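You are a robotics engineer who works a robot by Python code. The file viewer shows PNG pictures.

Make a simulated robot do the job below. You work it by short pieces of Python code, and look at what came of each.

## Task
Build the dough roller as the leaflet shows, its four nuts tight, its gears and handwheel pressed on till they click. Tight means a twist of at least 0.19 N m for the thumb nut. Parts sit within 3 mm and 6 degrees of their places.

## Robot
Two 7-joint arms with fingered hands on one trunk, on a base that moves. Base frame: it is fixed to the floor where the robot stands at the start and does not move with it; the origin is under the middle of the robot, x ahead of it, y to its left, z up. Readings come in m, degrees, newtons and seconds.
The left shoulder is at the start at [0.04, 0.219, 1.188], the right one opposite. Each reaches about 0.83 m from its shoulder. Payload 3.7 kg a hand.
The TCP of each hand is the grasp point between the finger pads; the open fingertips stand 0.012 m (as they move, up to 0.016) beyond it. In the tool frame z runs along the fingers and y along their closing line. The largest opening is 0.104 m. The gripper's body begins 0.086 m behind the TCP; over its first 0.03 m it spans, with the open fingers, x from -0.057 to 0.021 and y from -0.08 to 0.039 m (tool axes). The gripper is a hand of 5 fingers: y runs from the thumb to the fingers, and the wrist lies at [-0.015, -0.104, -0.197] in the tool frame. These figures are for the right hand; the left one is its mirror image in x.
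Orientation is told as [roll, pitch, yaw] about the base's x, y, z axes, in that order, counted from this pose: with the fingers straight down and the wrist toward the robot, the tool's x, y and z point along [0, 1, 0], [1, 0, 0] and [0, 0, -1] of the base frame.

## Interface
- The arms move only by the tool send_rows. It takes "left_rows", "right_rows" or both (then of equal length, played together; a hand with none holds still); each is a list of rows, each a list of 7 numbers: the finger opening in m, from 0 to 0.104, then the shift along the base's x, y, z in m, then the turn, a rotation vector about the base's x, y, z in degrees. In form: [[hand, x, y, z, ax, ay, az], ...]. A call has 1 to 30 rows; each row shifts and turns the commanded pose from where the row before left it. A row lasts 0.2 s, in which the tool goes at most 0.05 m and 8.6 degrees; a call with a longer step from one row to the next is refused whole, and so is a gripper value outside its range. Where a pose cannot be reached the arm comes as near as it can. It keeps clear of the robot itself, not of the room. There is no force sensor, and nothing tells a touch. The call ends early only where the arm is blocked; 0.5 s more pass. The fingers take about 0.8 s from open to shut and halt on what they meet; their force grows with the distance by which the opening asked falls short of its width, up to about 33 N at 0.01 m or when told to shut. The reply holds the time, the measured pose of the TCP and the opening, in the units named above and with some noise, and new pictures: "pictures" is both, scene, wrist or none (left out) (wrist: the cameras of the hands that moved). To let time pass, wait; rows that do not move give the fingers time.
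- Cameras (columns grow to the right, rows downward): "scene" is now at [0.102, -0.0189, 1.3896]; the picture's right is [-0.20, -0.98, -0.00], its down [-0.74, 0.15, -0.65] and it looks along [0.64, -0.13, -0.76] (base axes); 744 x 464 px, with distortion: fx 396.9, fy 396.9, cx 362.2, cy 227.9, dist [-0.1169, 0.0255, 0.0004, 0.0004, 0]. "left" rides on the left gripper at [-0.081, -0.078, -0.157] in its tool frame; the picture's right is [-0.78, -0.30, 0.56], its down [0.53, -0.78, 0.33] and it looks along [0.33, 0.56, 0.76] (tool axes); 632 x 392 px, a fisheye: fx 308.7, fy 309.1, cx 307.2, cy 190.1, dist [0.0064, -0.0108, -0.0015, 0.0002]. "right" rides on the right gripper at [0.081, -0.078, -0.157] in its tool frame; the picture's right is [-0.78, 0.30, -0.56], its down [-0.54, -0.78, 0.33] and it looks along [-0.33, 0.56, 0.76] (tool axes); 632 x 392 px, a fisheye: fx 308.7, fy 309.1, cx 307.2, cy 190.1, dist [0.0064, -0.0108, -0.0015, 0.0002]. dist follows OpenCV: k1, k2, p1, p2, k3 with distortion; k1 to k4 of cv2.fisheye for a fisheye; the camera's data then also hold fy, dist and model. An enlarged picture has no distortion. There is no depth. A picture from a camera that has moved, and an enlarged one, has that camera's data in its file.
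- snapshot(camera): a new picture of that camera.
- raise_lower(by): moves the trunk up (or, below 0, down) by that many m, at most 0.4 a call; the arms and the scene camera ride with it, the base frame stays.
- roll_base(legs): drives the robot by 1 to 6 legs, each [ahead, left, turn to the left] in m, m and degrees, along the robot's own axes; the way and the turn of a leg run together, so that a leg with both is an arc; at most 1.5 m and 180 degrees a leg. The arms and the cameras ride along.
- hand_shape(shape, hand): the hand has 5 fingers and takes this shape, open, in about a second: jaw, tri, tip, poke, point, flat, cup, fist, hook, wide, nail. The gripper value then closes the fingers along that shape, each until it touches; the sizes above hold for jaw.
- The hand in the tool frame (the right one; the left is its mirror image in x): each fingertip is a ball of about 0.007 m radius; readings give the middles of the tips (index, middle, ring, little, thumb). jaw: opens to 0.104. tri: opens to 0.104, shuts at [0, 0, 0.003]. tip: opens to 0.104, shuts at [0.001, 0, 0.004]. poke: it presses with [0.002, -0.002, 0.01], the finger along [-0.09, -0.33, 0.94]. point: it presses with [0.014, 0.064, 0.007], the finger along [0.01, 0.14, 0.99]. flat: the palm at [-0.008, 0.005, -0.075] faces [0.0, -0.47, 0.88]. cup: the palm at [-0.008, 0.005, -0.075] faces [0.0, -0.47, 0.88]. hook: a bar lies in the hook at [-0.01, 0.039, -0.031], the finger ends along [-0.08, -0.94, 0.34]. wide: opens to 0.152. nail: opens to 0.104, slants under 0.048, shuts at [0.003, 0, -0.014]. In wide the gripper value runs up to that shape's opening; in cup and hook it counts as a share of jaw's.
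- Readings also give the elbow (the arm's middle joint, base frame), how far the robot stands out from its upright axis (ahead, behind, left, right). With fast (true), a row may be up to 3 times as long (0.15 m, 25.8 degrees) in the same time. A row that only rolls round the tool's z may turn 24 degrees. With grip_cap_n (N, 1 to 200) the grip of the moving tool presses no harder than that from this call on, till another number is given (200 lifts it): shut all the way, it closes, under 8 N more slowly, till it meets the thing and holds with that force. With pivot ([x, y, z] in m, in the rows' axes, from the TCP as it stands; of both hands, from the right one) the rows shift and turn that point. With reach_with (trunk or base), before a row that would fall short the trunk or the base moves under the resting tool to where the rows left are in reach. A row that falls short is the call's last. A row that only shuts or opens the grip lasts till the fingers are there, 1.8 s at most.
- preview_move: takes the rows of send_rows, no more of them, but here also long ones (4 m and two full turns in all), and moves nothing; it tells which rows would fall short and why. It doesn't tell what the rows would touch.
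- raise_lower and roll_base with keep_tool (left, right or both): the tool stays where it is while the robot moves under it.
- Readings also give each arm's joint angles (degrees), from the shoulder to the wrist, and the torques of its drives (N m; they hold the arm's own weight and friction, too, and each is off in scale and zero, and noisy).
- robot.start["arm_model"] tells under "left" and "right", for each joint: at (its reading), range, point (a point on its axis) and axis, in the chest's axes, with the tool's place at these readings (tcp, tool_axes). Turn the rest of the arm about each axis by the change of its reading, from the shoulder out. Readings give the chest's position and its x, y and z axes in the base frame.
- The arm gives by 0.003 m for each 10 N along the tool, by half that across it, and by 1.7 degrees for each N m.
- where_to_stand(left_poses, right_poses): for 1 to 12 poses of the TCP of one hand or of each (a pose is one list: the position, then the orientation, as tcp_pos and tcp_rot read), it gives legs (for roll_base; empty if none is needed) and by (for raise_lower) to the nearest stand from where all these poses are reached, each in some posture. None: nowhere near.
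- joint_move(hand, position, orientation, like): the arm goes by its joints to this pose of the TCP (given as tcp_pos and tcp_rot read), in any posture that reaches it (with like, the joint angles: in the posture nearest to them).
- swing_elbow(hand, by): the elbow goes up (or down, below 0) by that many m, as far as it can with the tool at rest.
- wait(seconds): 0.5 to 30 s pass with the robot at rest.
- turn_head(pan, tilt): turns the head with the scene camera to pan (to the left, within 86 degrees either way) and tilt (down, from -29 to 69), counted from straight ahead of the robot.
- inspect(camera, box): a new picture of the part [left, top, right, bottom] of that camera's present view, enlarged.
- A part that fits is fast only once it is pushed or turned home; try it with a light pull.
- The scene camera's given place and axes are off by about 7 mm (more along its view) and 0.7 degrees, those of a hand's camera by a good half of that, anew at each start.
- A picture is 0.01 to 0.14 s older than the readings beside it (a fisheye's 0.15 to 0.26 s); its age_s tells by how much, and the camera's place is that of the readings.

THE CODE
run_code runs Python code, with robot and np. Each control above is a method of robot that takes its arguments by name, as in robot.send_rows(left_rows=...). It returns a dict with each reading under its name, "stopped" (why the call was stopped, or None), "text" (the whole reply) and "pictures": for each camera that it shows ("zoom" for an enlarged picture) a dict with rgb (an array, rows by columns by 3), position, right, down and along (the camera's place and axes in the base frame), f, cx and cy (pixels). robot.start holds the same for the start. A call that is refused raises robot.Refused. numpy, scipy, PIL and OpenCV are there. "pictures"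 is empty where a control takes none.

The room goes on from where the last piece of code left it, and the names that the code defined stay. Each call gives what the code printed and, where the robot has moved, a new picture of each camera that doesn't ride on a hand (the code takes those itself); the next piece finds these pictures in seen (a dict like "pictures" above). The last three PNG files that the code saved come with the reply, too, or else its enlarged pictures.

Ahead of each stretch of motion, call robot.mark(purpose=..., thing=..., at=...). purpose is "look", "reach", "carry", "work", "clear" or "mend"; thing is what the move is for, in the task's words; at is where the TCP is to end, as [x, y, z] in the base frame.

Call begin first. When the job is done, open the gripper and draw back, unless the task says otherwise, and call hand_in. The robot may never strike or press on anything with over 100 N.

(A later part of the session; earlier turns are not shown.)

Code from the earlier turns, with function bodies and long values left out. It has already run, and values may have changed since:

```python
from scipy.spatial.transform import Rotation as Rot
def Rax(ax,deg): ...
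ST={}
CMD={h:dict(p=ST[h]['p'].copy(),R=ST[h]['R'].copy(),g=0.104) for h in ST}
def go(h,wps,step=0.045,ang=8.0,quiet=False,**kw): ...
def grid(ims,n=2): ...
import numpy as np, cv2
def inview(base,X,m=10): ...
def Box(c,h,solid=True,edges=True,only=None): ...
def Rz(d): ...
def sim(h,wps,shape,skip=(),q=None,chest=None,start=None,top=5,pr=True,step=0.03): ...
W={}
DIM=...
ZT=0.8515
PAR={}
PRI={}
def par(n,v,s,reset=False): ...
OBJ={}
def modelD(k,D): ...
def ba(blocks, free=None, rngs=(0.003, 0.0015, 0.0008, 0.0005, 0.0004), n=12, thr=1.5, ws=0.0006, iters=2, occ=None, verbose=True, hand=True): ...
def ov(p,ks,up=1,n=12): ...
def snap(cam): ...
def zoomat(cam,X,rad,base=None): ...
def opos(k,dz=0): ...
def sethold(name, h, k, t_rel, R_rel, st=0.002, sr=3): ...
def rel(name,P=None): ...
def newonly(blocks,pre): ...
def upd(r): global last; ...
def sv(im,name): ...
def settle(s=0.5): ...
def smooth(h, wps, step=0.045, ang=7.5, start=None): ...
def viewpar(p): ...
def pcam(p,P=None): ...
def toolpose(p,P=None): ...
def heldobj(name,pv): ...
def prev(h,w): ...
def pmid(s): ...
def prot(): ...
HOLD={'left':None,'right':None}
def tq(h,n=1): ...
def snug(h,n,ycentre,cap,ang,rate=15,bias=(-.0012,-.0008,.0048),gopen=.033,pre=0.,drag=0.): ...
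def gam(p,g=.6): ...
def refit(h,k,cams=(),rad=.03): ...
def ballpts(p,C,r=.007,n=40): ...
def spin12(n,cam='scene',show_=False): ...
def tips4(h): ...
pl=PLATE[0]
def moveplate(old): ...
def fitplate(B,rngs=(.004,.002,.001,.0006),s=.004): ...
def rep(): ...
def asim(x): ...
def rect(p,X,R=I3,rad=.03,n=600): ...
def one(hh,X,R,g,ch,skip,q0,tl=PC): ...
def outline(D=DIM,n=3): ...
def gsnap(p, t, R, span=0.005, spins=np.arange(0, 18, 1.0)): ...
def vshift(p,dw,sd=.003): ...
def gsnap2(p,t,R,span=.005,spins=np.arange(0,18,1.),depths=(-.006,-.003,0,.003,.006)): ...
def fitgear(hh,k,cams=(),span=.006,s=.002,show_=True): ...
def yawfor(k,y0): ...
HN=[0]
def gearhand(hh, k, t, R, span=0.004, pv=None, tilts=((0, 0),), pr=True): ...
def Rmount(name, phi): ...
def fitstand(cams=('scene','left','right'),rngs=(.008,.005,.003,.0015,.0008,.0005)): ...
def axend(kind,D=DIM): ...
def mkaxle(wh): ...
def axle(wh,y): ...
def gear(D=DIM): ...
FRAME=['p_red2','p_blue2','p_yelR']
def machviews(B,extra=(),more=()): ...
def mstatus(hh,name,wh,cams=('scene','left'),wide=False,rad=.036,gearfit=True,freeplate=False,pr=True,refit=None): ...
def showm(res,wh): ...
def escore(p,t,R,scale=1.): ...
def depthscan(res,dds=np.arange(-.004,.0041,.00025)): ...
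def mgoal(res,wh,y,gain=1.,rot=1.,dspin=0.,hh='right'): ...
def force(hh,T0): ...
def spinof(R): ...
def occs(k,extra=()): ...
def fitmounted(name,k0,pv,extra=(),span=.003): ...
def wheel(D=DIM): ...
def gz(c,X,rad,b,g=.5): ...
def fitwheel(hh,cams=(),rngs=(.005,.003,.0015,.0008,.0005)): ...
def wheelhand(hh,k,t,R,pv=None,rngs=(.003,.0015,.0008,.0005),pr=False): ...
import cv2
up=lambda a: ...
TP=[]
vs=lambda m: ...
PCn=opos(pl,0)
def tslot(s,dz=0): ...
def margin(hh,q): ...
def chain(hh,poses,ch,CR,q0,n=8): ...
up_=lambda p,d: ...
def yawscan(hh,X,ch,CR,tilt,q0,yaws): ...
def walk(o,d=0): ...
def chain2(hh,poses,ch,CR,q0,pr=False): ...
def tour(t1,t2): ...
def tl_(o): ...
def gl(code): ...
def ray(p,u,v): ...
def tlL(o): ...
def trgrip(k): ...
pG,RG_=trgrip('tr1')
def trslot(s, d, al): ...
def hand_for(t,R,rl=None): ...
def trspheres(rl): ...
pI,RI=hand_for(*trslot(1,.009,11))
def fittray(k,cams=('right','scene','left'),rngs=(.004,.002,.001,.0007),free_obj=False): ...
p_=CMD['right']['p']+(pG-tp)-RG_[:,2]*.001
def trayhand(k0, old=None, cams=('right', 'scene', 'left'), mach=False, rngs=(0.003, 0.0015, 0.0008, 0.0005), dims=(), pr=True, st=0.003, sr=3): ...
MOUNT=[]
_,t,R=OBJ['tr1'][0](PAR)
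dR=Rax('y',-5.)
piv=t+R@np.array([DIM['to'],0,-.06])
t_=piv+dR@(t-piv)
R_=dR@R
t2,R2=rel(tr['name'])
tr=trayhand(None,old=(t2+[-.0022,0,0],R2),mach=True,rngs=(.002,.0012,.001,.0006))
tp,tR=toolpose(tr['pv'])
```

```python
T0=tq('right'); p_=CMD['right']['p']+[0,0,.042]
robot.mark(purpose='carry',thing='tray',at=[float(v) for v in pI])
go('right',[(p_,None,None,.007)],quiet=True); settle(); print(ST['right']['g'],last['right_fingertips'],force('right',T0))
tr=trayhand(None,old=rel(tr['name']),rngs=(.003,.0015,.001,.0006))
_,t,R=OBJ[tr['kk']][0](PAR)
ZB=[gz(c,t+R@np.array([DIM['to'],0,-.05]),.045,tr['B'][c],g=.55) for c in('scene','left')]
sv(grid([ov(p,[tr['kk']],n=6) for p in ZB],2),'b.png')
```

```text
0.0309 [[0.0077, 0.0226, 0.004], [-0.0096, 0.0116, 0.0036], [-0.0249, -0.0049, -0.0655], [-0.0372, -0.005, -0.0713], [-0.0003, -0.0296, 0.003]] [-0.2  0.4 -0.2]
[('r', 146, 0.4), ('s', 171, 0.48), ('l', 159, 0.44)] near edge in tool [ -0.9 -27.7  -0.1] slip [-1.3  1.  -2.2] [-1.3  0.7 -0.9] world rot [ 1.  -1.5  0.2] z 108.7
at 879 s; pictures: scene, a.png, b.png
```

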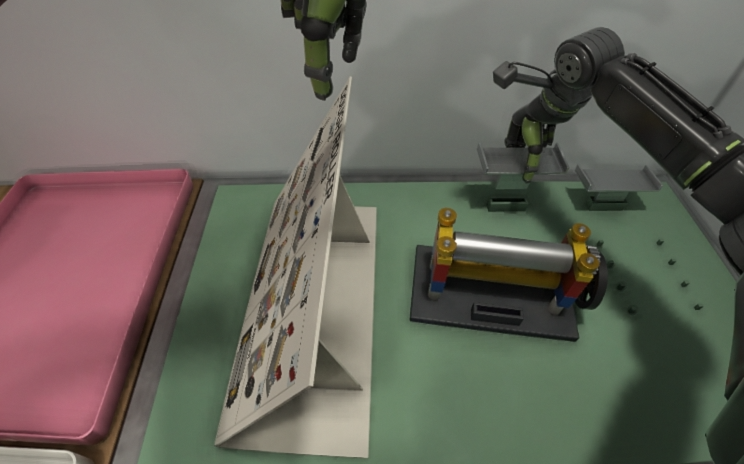

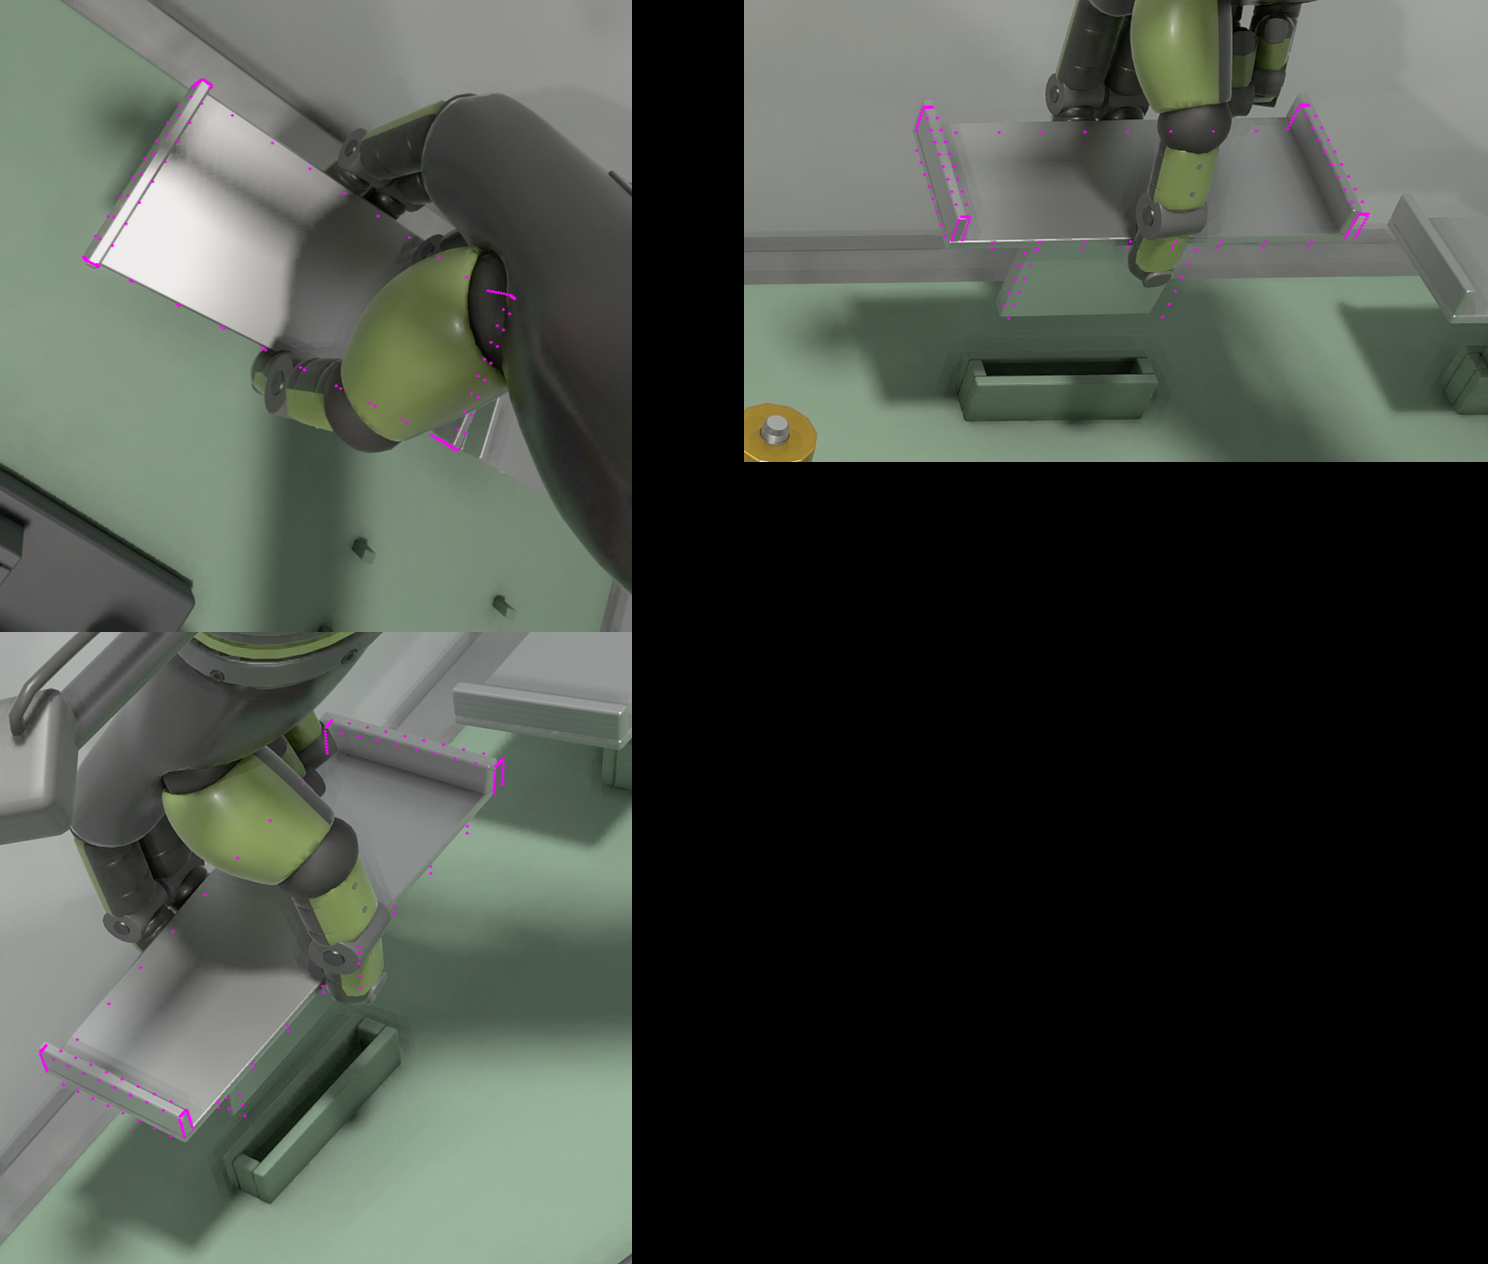

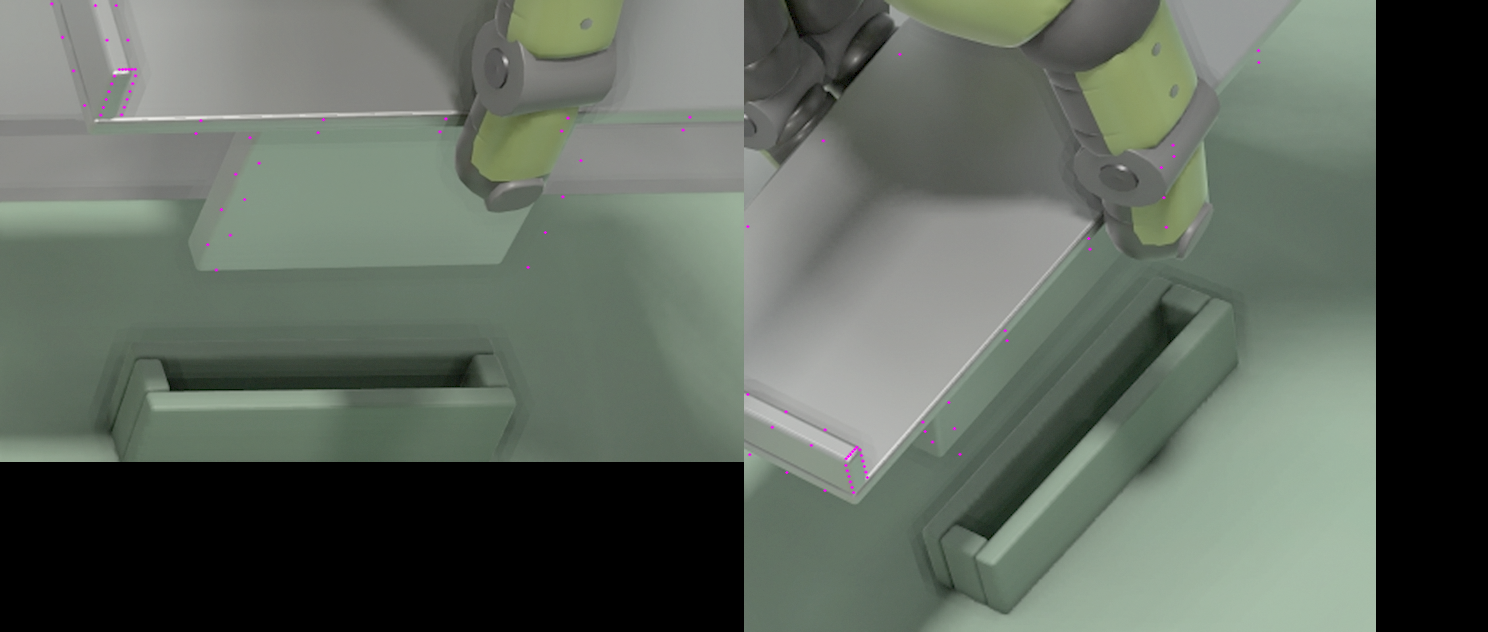

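```python
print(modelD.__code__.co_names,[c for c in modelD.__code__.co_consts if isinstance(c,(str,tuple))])
def tray(D=DIM):
    # origin: under the middle of the sheet's lower face
    P=[Box([0,0,D['tt']/2],[D['tw'],D['tl'],D['tt']/2],only=lambda i,m:i==1 or m[2]<0),Box([D['to'],0,-D['tabh']/2],[D['tabw'],D['tabl'],D['tabh']/2],only=lambda i,m:i==2 or m[2]<0)]
    for s in(-1,1): P.append(Box([0,s*(D['tl']-D['lw']/2),D['tt']+D['lip']/2],[D['tw'],D['lw']/2,D['lip']/2],only=lambda i,m:i==2 or m[2]>0))
    return P
par('d.tabh',.061,.002,True)
def trayhand(old,cams=('right','scene','left'),mach=False,starts=((0,0),),dims=(),pr=True,st=.003,sr=3,r0=.003):
    B={c:snap(c) for c in cams}; pv=B['right']; nb=[]; vp=viewpar(pv)[:6]
    for c in B:
        for m in viewpar(B[c])[:3]: PRI[m]=(0.,.003 if c!='scene' else .001)
    if mach:
        for c in B:
            for X_,rad,ks_ in((pmid('L')-[0,0,.03],.062,FRAME+['studs']),(pmid('R')-[0,0,.03],.062,FRAME+['studs']),(opos(pl,.02),.15,[pl])):
                if not inview(B[c],X_,3): continue
                p=zoomat(c,X_,rad,B[c]); tp,tR=toolpose(pv); ex=[(tray(),tp+tR@old[0],tR@old[1])]+[W[k] for k in MOUNT]
                for k in ks_: q=dict(p); q['occ']=occs(k,ex); nb.append((q,k))
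        vs=lambda m:m.startswith('v(') and newonly(nb,[])(m); ba(nb,free=vs,rngs=(.003,.0015,.0008),verbose=False,n=6)
    tp,tR=toolpose(pv); t,R=tp+tR@old[0],tR@old[1]; pg=[]
    for c in B:
        X=t+R@np.array([0,0,-.02 if c!='right' else 0])
        if inview(B[c],X,3): p=gz(c,X,.088,B[c],g=.7); p['occ']=occs(''); pg.append(p)
    v0=[PAR[m] for m in vp]; best=None; tied=any(b[0]['cam']=='right' for b in nb)
    for a,dx in starts:
        for m,v in zip(vp,v0): PAR[m]=v
        piv=old[0]+old[1]@np.array([-DIM['tw'],0,0]); dR=Rax('x',a)
        HN[0]+=1; name=f'tray_h{HN[0]}'; sethold(name,'right','tray1',piv+dR@(old[0]-piv)+[0,dx,0],dR@old[1],st,sr); kk=heldobj(name,pv)
        ba([(p,kk) for p in pg],free=lambda m:m.startswith(name+'.') or(m in vp[:3] and not tied),rngs=(r0,r0/2,.001,.0007),verbose=False,n=10,thr=1.)
        n=sum(s[2] for s in ba.stats); sc=sum(s[2]*s[3] for s in ba.stats)/max(n,1)-n*.0004
        if best is None or sc<best[0]: best=(sc,name,kk,[PAR[m] for m in vp])
    _,name,kk,v=best
    for m,x in zip(vp,v): PAR[m]=x
    for i in range(3): PRI[f'{name}.t{i}']=(PAR[f'{name}.t{i}'],st); PRI[f'{name}.r{i}']=(PAR[f'{name}.r{i}'],np.radians(sr))
    nb2=nb+[(p,kk) for p in pg]; fr=lambda m:m.startswith(name+'.') or m in dims or (m.startswith('v(') and newonly(nb2,[])(m) and (mach or m in vp[:3]))
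    ba(nb2,free=fr,rngs=(.0008,.0005),verbose=False,n=10,thr=1.)
    t2,R2=rel(name); _,t,R=OBJ[kk][0](PAR)
    if pr: print([(s[1][0],s[2],s[3]) for s in ba.stats if s[0].startswith('tray')],'near edge in tool',((t2+R2@np.array([-DIM['tw'],0,.0015]))*1000).round(1),'beta',round(np.degrees(np.arcsin(-R2[2,0])),1),'slip',((t2-old[0])*1000).round(1),np.degrees(Rot.from_matrix(R2@old[1].T).as_rotvec()).round(1),'world rot',np.degrees(Rot.from_matrix(R).as_rotvec()).round(1),'z',round((t[2]-ZT)*1000,1),'tp-read',((toolpose(pv)[0]-ST['right']['p'])*1000).round(1))
    sv(grid([ov(p,[kk]+([pl] if mach else []),n=8) for p in pg],2),'a.png'); return dict(name=name,kk=kk,pv=pv,ps=pg,B=B,nb=nb,old=old)
tr=trayhand(rel(tr['name']),starts=[(a,d) for a in(0,-3,-6) for d in(0,.002)],dims=('d.tabh',))
print(PAR['d.tabh'])
sv(grid([ov(p,[tr['kk']],n=6) for p in ZB],2),'b.png')
```

```text
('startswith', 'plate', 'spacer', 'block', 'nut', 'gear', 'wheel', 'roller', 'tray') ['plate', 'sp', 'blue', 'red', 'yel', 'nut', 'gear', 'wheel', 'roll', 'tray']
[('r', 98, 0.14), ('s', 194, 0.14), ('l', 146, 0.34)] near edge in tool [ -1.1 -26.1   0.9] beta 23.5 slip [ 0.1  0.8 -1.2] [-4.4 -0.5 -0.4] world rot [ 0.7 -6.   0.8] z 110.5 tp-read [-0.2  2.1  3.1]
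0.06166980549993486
at 879 s; pictures: a.png, b.png
```

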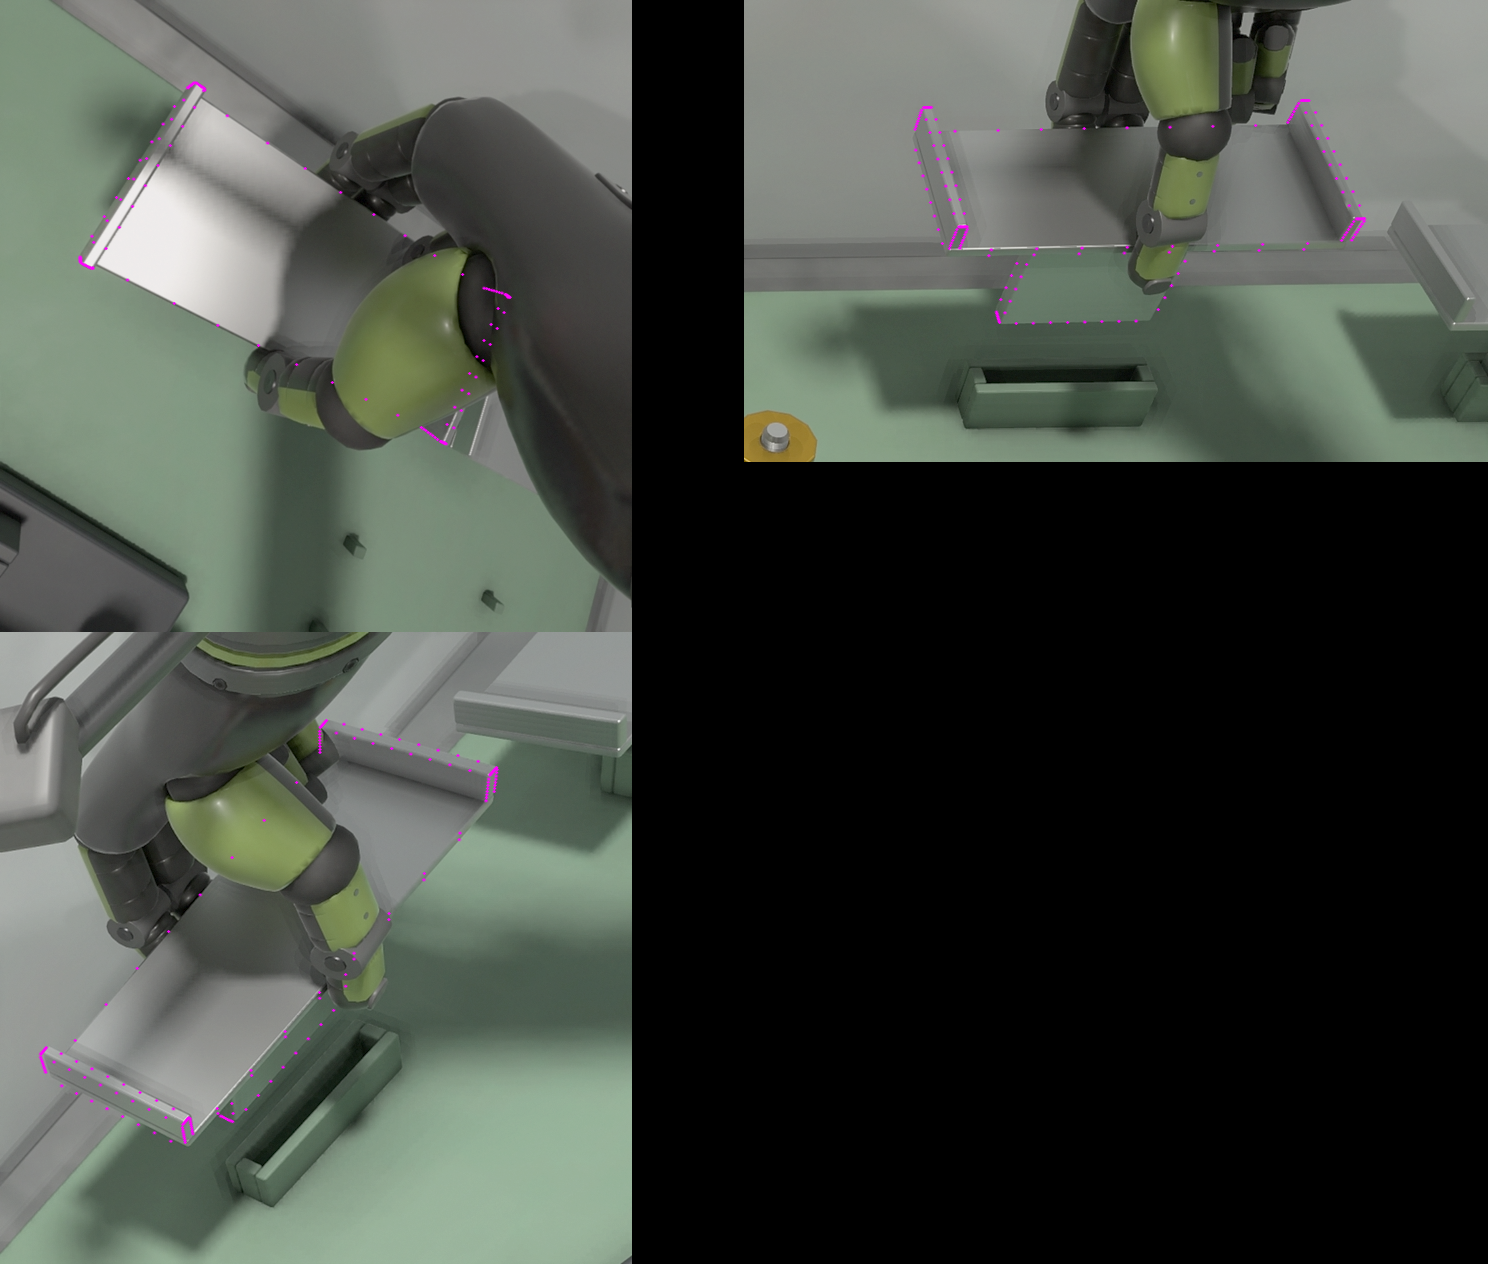

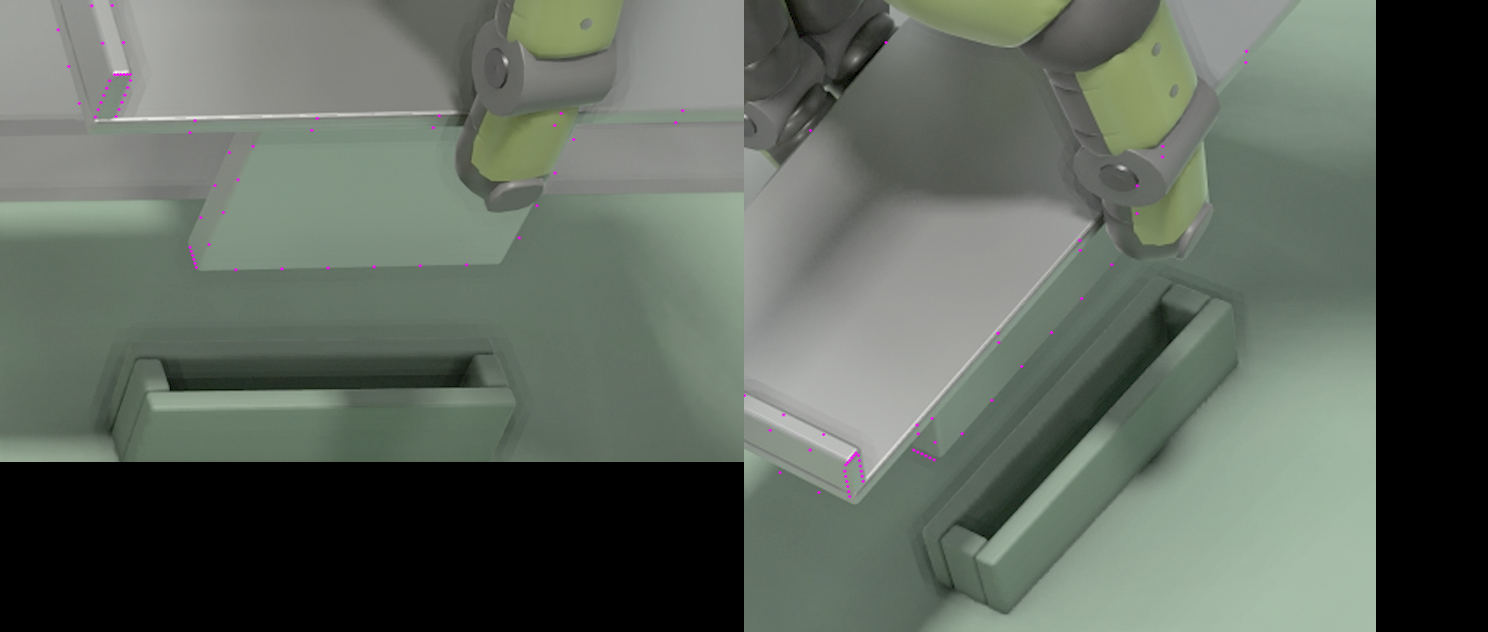

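```python
b=tr['B']['left']; Xs=np.array([PCn[0],PCn[1],ZT+DIM['T']+DIM['sh']])+prot()@np.array([-DIM['sx'],0,0])
p=gz('left',Xs,.03,b,g=.45); q=pcam(p); print('cam in plate frame',(prot().T@(q['position']-Xs)).round(3))
from scipy.ndimage import map_coordinates
def samp(p,X):
    q=pcam(p); d=X-q['position']; zc=d@q['along']; u=q['cx']+q['f']*(d@q['right'])/zc; v=q['cy']+q['f']*(d@q['down'])/zc
    return np.stack([map_coordinates(p['rgb'][...,i].astype(float),[v,u],order=1) for i in range(3)],-1)
xs=np.arange(-15,15.01,.05)/1000; ys=np.arange(-42,42.01,.05)/1000
G_=Xs+xs[:,None,None]*prot()[:,0]+ys[None,:,None]*prot()[:,1]; im=samp(p,G_.reshape(-1,3)).reshape(len(xs),len(ys),3)
prof=im[:,1100:1300].mean((1,2)); g=np.gradient(prof); 
from scipy.signal import find_peaks
pk=find_peaks(np.abs(g),height=np.abs(g).max()*.2)[0]; print('x edges',[(round(xs[i]*1000,2),round(g[i],1)) for i in pk])
prof=im[270:330].mean((0,2)); g=np.gradient(prof); pk=find_peaks(np.abs(g),height=np.abs(g).max()*.2)[0]; print('y edges',[(round(ys[i]*1000,2),round(g[i],1)) for i in pk])
sv(np.clip((im-im.min())*255/(im.max()-im.min()),0,255).astype(np.uint8)[:, :][::1, ::1],'a.png')
_,t,R=OBJ[tr['kk']][0](PAR); p2=gz('scene',t+R@np.array([DIM['to'],.03,-.055]),.015,tr['B']['scene'],g=.8); sv(ov(p2,[tr['kk']],n=14),'b.png')
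```

```text
cam in plate frame [-0.061  0.153  0.491]
x edges [(np.float64(-11.7), np.float64(-7.0)), (np.float64(-11.35), np.float64(2.1)), (np.float64(-9.4), np.float64(2.7)), (np.float64(-8.9), np.float64(4.1)), (np.float64(-5.45), np.float64(-6.0)), (np.float64(-5.0), np.float64(-4.0)), (np.float64(-4.7), np.float64(8.5)), (np.float64(1.8), np.float64(-9.9)), (np.float64(2.15), np.float64(2.1)), (np.float64(4.6), np.float64(3.9)), (np.float64(5.1), np.float64(4.2)), (np.float64(8.6), np.float64(-5.6)), (np.float64(9.0), np.float64(-2.9)), (np.float64(9.3), np.float64(8.2))]
y edges [(np.float64(-36.35), np.float64(-4.3)), (np.float64(-35.85), np.float64(4.2)), (np.float64(-32.35), np.float64(-4.8)), (np.float64(-31.85), np.float64(-4.7)), (np.float64(-31.35), np.float64(-4.9)), (np.float64(-24.05), np.float64(9.7)), (np.float64(30.85), np.float64(-5.2)), (np.float64(31.4), np.float64(5.0)), (np.float64(34.9), np.float64(-4.9)), (np.float64(35.4), np.float64(-3.4)), (np.float64(40.45), np.float64(6.0)), (np.float64(40.95), np.float64(2.2)), (np.float64(41.05), np.float64(2.2))]
at 879 s; pictures: a.png, b.png
```

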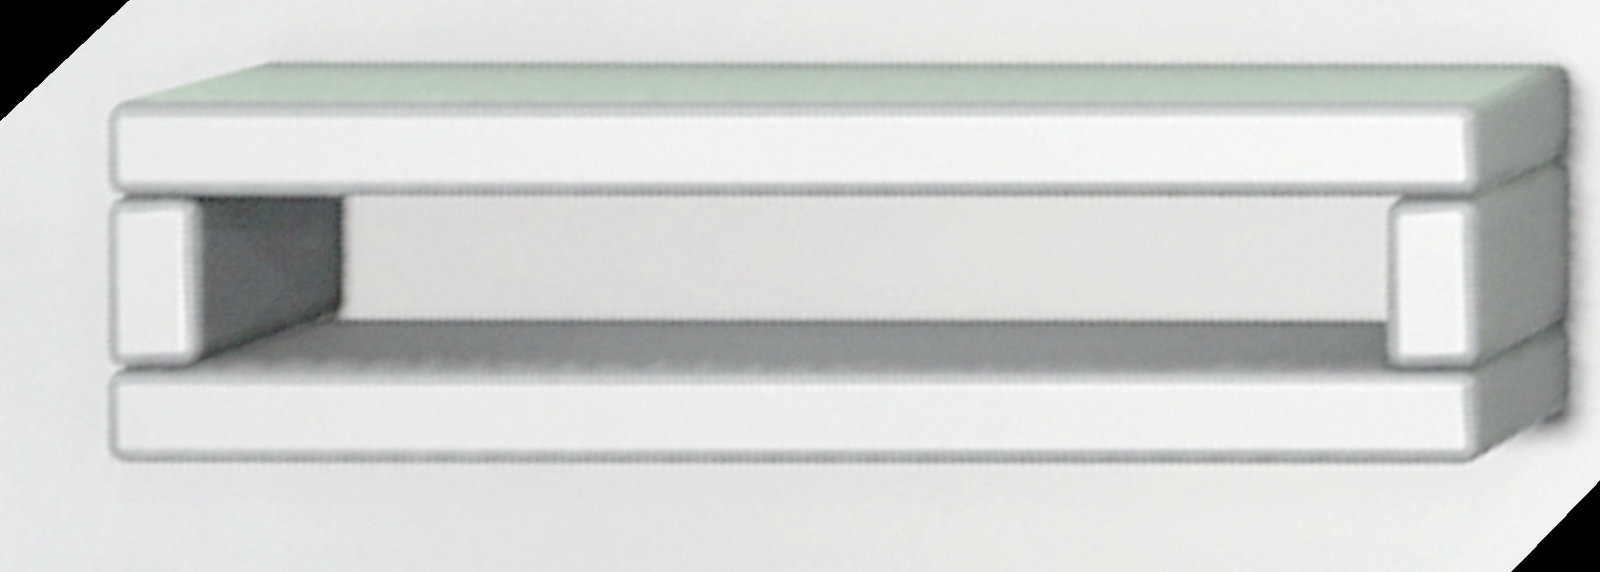

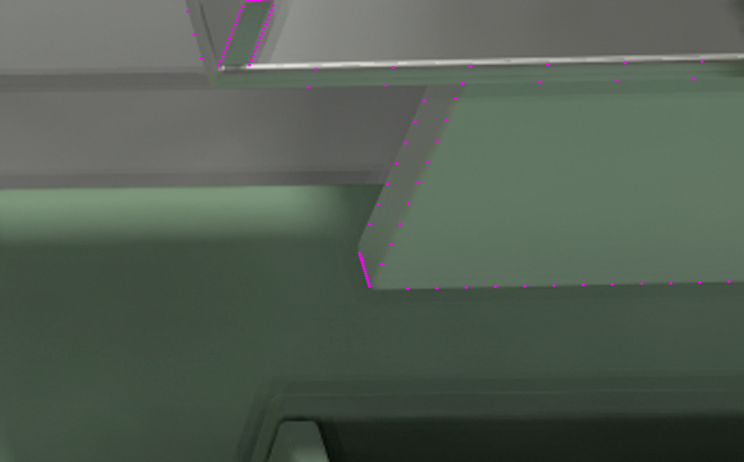

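```python
def rectp(p,t,R,o,a,b,ra,rb,res=.05):
    A=np.arange(ra[0],ra[1]+1e-6,res)/1000; Bv=np.arange(rb[0],rb[1]+1e-6,res)/1000
    G_=t+R@np.array(o)+Bv[:,None,None]*(R@np.array(b))+A[None,:,None]*(R@np.array(a)); im=samp(p,G_.reshape(-1,3)).reshape(len(Bv),len(A),3)
    lo,hi=np.percentile(im,[1,99]); im=np.clip((im-lo)*255/(hi-lo),0,255).astype(np.uint8).copy()
    for i,x in enumerate(A):
        if abs(x*1000-round(x*1000))<1e-6: im[:(14 if round(x*1000)%5==0 else 6),i]=(255,0,0) if round(x*1000) else (0,0,255)
    return im
_,t,R=OBJ[tr['kk']][0](PAR); ims=[]
for c in('scene','left'):
    p2=gz(c,t+R@np.array([DIM['to'],.03,-.055]),.015,tr['B'][c],g=.8); ims.append(rectp(p2,t,R,[0,.0302,0],[1,0,0],[0,0,-1],(-16,4),(45,66)))
_,t1,R1=OBJ['tr1'][0](PAR); ims.append(rectp(TP[2][0],t1,R1,[0,-.0302,0],[1,0,0],[0,0,-1],(-16,4),(22,43)))
p3=gz('scene',t+R@np.array([DIM['to'],0,-.055]),.04,tr['B']['scene'],g=.8); im2=rectp(p3,t,R,[-.01,0,0],[0,-1,0],[0,0,-1],(-35,35),(50,66))
sv(grid(ims,3),'a.png'); sv(im2,'b.png')
```

```text
at 879 s; pictures: a.png, b.png
```

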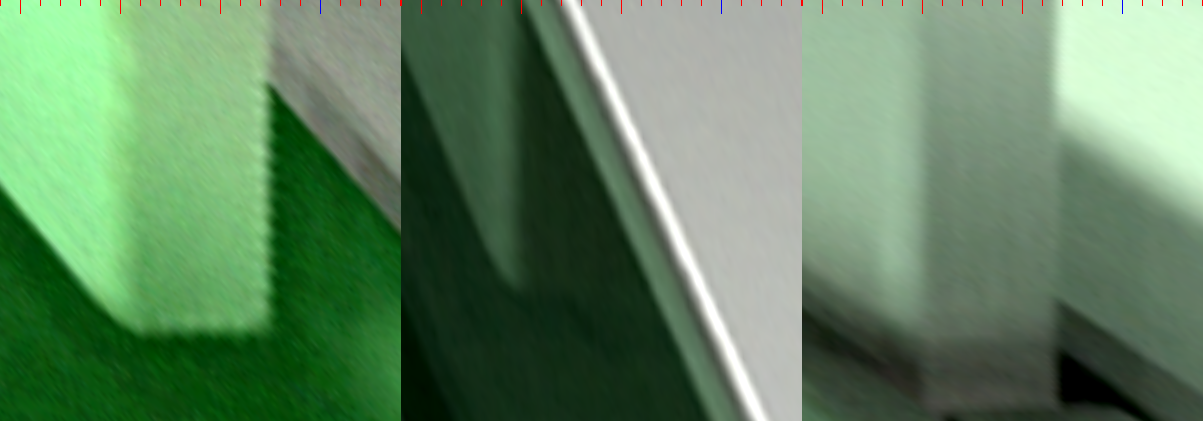

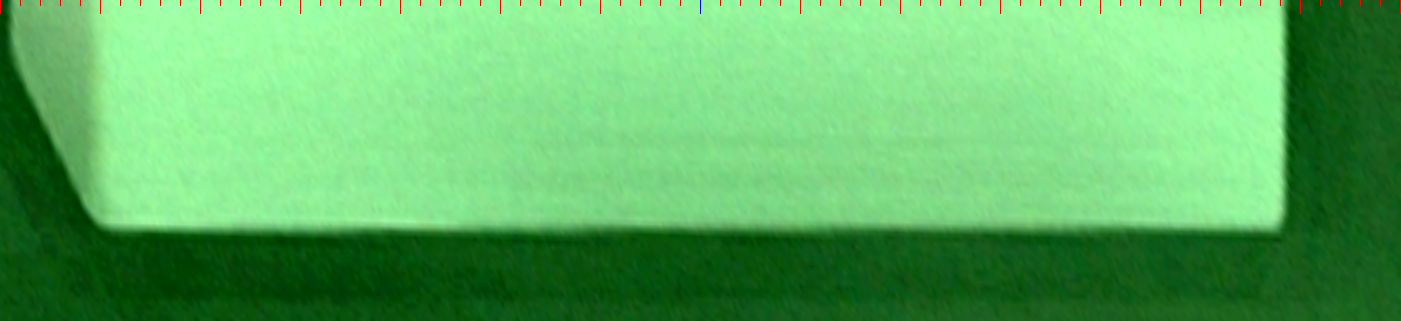

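```python
PAR['d.tabw']=DIM['tabw']=.0036; PAR['d.to']=DIM['to']=-.0062; PAR['d.tabl']=DIM['tabl']=.0298; PAR['d.tabh']=DIM['tabh']=.0617
TABB=np.array([-.006,0,-.062])
def slotframe(s):
    c=opos(pl,0); return np.array([c[0],c[1],ZT+DIM['T']+DIM['sh']])+prot()@np.array([s*DIM['sx'],0,0]), prot()@Rz(0 if s>0 else 180)
def trslot(s,d,al,dx=0.,dy=0.):
    # tray pose with the middle of its tab's bottom d under the slot's top (centred in the slot at half that depth), leaning al outward
    o,S=slotframe(s); R=S@Rax('y',al); bot=o+S@np.array([dx-max(d,0)/2*np.tan(np.radians(al)),dy,-d]); return bot-R@TABB,R
nT=tr['name']; HOLD['right']=trspheres(rel(nT))
off=toolpose(tr['pv'])[0]-CMD['right']['p']; print('tool - cmd',(off*1000).round(1))
pH,RH=hand_for(*trslot(1,-.009,10.5,.006),rel(nT)); pH=pH-np.array([.001,.001,.001])
ex_=prot()[:,0]
wb=smooth('right',[(pH+ex_*.03+[0,0,.004],None,None),(pH,RH,None)]); wb=smooth('right',[(pH,RH,None)],step=.03)
print(pH.round(4),len(wb)); q,end,o,e=sim('right',[(p,R,.046,s) for p,R,g,s in wb],'tri',start=dict(CMD['right'],g=.046),skip=('tray1',),top=8); print(prev('right',wb))
```

```text
tool - cmd [-1.1  2.2  2.6]
[ 0.6854 -0.1726  0.9524] 5
right n 5 ikerr 0.000 q [ 68.  57. -62.  95.  76. -99.  55.] elbow [ 0.48 -0.38  1.13] [(8, 'plate', 'held', 4), (11, 'red2', 'held', 4), (12, 'yelR', 'held', 4), (13, 'red1', 'held', 4), (13, 'rollS', 'thumbtip', 4), (14, 'yelL', 'held', 4), (19, 'nut@FR', 'held', 4), (20, 'nut@FL', 'held', 4)]
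every row is in reach
at 879 s; pictures: scene
```

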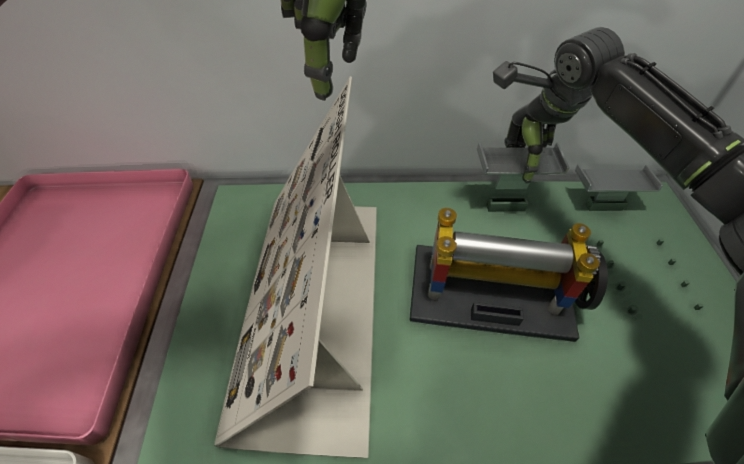

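```python
d_=(CMD['right']['p']-pH); d_/=np.linalg.norm(d_)
robot.mark(purpose='carry',thing='tray',at=[float(v) for v in pH])
go('right',smooth('right',[(pH+d_*.012,RH,None)],step=.03)+[(pH,RH,None,.007)],ang=8.5,quiet=True); settle()
def trstat(tr,s,zoom=True):
    _,t,R=OBJ[tr['kk']][0](PAR); o,S=slotframe(s); b=S.T@(t+R@TABB-o); rv=np.degrees(Rot.from_matrix(S.T@R).as_rotvec()); e=S.T@(t+R@np.array([-DIM['tw'],0,.0015])-o)+[DIM['sx'],0,DIM['T']+DIM['sh']]
    print('tab bottom (out,along,up)',(b*1000).round(2),'roll,lean,yaw',rv.round(2),'inner edge',(e*1000).round(1),'err',(S.T@(ST['right']['p']-CMD['right']['p'])*1000).round(1),'gap',ST['right']['g'])
    if zoom: sv(grid([ov(gz(c,o+[0,0,.004],.042,tr['B'][c],g=.45),[tr['kk'],pl],n=6) for c in tr['B'] if c!='right' and inview(tr['B'][c],o,3)],2),'b.png')
    return b,rv
tr=trayhand(rel(nT),mach=True,starts=[(0,0),(-2,0),(2,0)]); nT=tr['name']; b,rv=trstat(tr,1)
print([(s[0][:6],s[1][0],s[2],s[3]) for s in ba.stats if s[2]>20])
```

```text
[('r', 86, 0.15), ('s', 188, 0.31), ('l', 194, 0.16)] near edge in tool [ -0.9 -26.6  -0.5] beta 24.0 slip [ 0.2 -0.6 -1.7] [-0.5  0.7 -0.1] world rot [  1.4  10.3 -10.3] z 103.2 tp-read [ 3.1  1.6 -1.3]
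tab bottom (out,along,up) [6.88 0.85 8.07] roll,lean,yaw [ 0.43 10.4  -0.03] inner edge [ 47.3   0.4 110.1] err [-1.6 -0.8 -0.3] gap 0.0311
[('studs', 'r', 68, 0.17), ('p_red2', 'r', 25, 0.11), ('p_yelR', 'r', 65, 0.1), ('studs', 'r', 31, 0.14), ('plate3', 'r', 132, 0.58), ('studs', 's', 68, 0.09), ('p_red2', 's', 56, 0.21), ('p_blue', 's', 23, 0.1), ('p_yelR', 's', 70, 0.14), ('studs', 's', 68, 0.11), ('plate3', 's', 284, 0.25), ('studs', 'l', 67, 0.04), ('p_red2', 'l', 59, 0.13), ('p_blue', 'l', 58, 0.16), ('p_yelR', 'l', 73, 0.14), ('studs', 'l', 68, 0.1), ('plate3', 'l', 325, 0.4), ('tray_h', 'r', 86, 0.15), ('tray_h', 's', 188, 0.31), ('tray_h', 'l', 194, 0.16)]
at 882 s; pictures: scene, a.png, b.png
```

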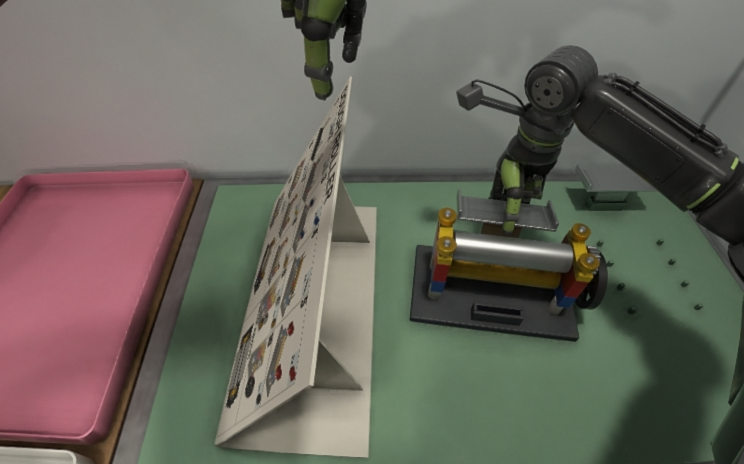

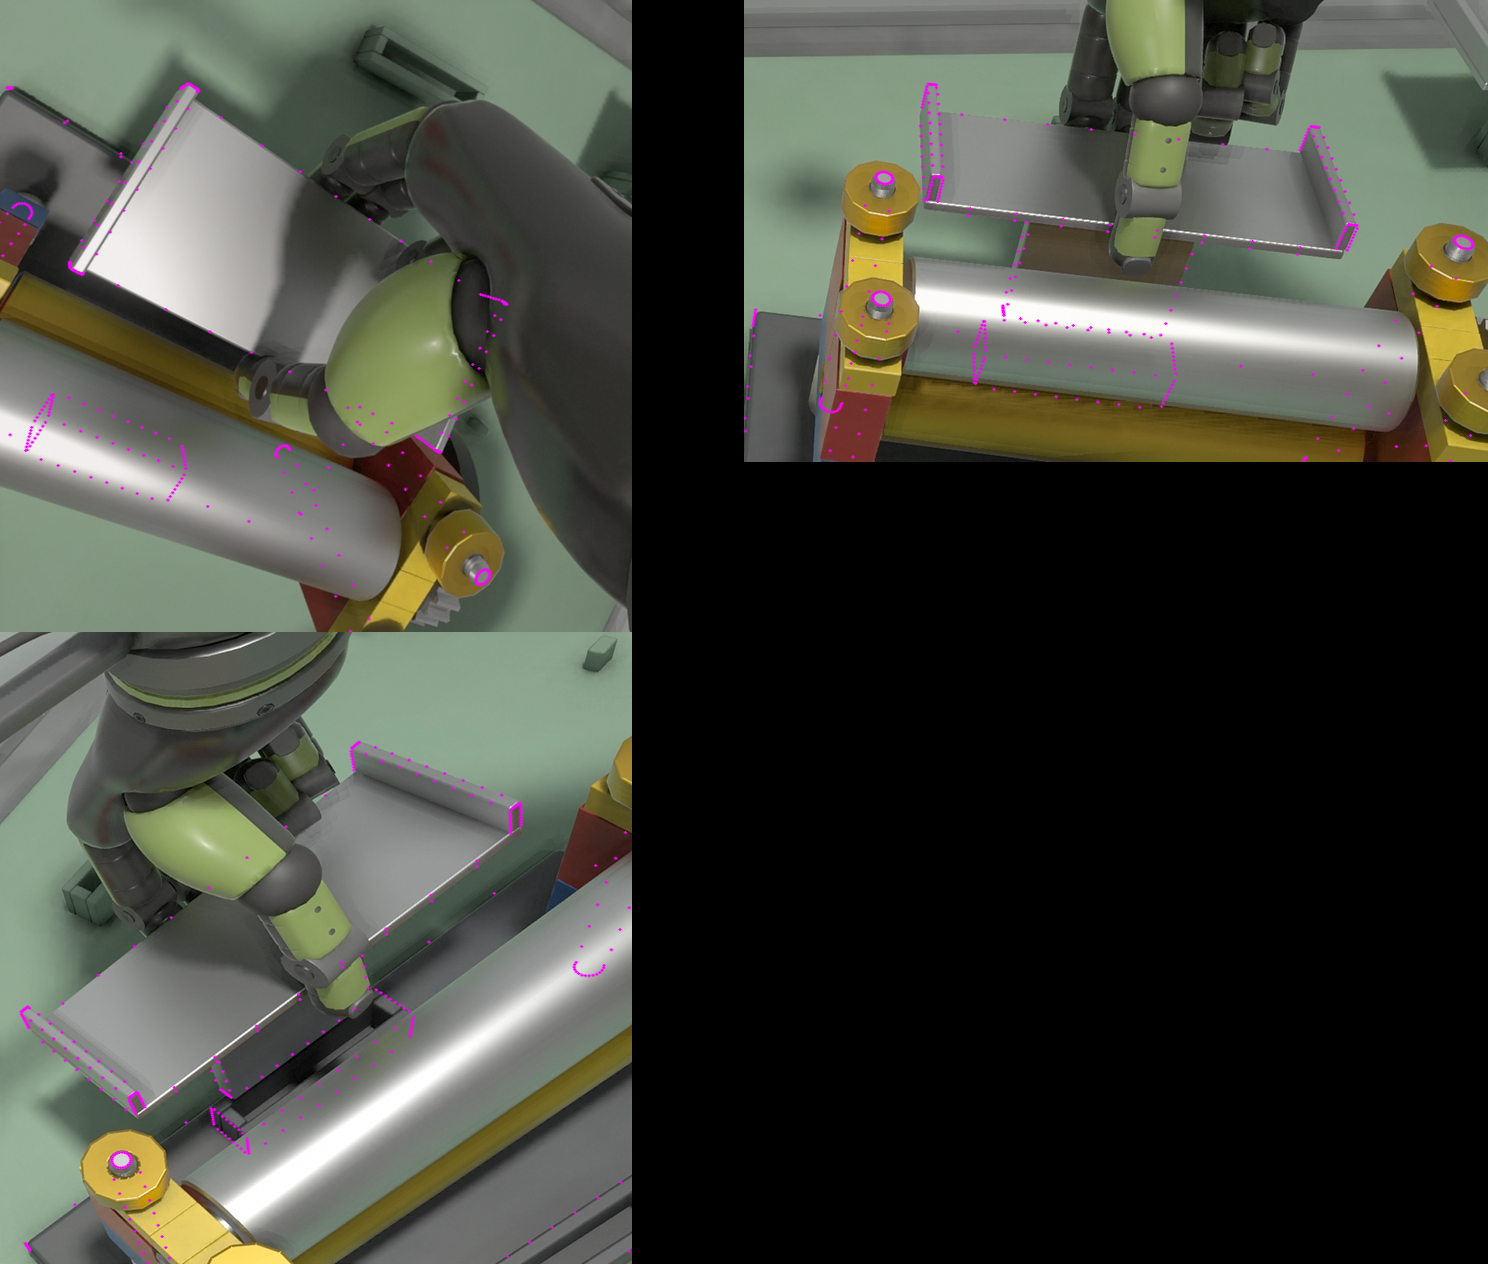

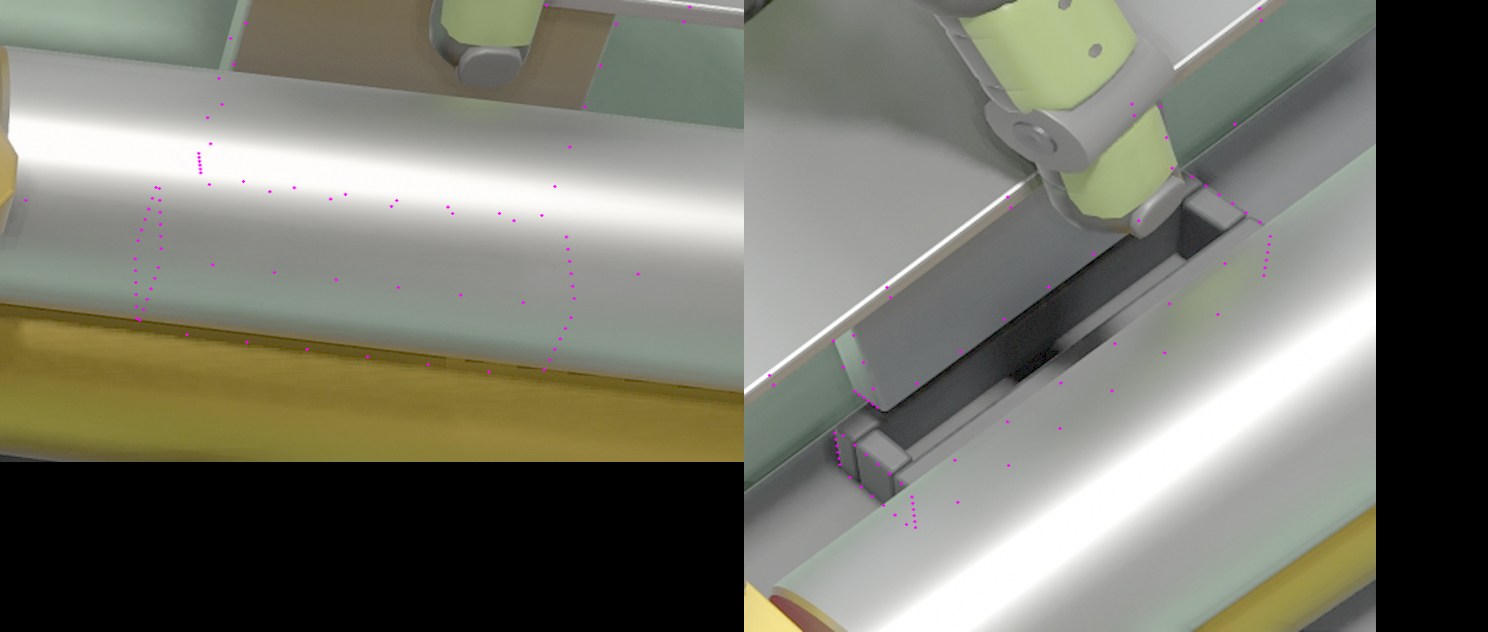

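```python
def trgoal(tr,s,d,al,dx=0.,dy=0.):
    tp,tR=toolpose(tr['pv']); p,R=hand_for(*trslot(s,d,al,dx,dy),rel(tr['name'])); return CMD['right']['p']+(p-tp),R@tR.T@CMD['right']['R']
def slotobj(s):
    def f(P):
        _,t,R=OBJ[pl][0](P); c=s*DIM['sx']; z=DIM['T']+DIM['sh']/2; hz=DIM['sh']/2
        pr=[Box([c+k*.00695,0,z],[.00225,.0358,hz],only=lambda i,m:m[2]>0 or i==2) for k in(-1,1)]+[Box([c,k*.0335,z],[.0045,.0023,hz],only=lambda i,m:m[2]>0 or i==2) for k in(-1,1)]
        return pr,t,R
    OBJ[f'slot{s}']=(f,[]); return f'slot{s}'
slotobj(1); slotobj(-1)
def tabview(tr,s,c='left',rad=.042):
    o,S=slotframe(s); p=gz(c,o+[0,0,.004],rad,tr['B'][c],g=.45); _,t,R=OBJ[tr['kk']][0](PAR)
    xs=np.arange(-12,14.01,.05)/1000; ys=np.arange(-39,39.01,.05)/1000
    G_=o-xs[:,None,None]*S[:,0]+ys[None,:,None]*S[:,1]; im=samp(p,G_.reshape(-1,3)).reshape(len(xs),len(ys),3); lo,hi=np.percentile(im,[.5,80]); im=np.clip((im-lo)*255/(hi-lo),0,255).astype(np.uint8).copy()
    cam=pcam(p)['position']
    def dot(X,col):
        Y=cam+(X-cam)*(o[2]-cam[2])/(X[2]-cam[2]); l=S.T@(Y-o); cv2.circle(im,(int(round((l[1]-ys[0])/5e-5)),int(round((-l[0]-xs[0])/5e-5))),2,col,-1)
    for y in np.linspace(-.0311,.0311,12):
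        for x in(-.0046,.0046): dot(o+S@np.array([x,y,0]),(255,0,0))
    for x in np.linspace(-.0046,.0046,5):
        for y in(-.0311,.0311): dot(o+S@np.array([x,y,0]),(255,0,0))
    for y in np.linspace(-.03,.03,12): dot(t+R@np.array([-.010,y,-.062]),(255,0,255))
    for y in(-.03,.03):
        for x in np.linspace(-.010,-.002,5): dot(t+R@np.array([x,y,-.062]),(255,0,255))
        for z in np.linspace(-.062,-.045,5): dot(t+R@np.array([-.01,y,z]),(255,0,255))
    return im
p_,R_=trgoal(tr,1,-.0027,10.3,-.0001)
robot.mark(purpose='carry',thing='tray',at=[float(v) for v in p_])
go('right',[(p_,R_,None,.004)],quiet=True); settle()
tr=trayhand(rel(nT),mach=True,r0=.002); nT=tr['name']; b,rv=trstat(tr,1); sv(tabview(tr,1),'a.png')
```

```text
[('r', 87, 0.15), ('s', 183, 0.11), ('l', 192, 0.12)] near edge in tool [ -0.3 -26.2  -0.3] beta 24.0 slip [0.4 0.4 0.1] [-0.   0.3  0.2] world rot [  1.1   9.7 -10.7] z 97.7 tp-read [ 1.9  1.6 -1.2]
tab bottom (out,along,up) [0.67 0.72 2.31] roll,lean,yaw [ 0.2   9.77 -0.42] inner edge [ 40.4   0.6 104.2] err [-0.4 -0.6 -0.3] gap 0.031
at 883 s; pictures: scene, b.png, a.png
```

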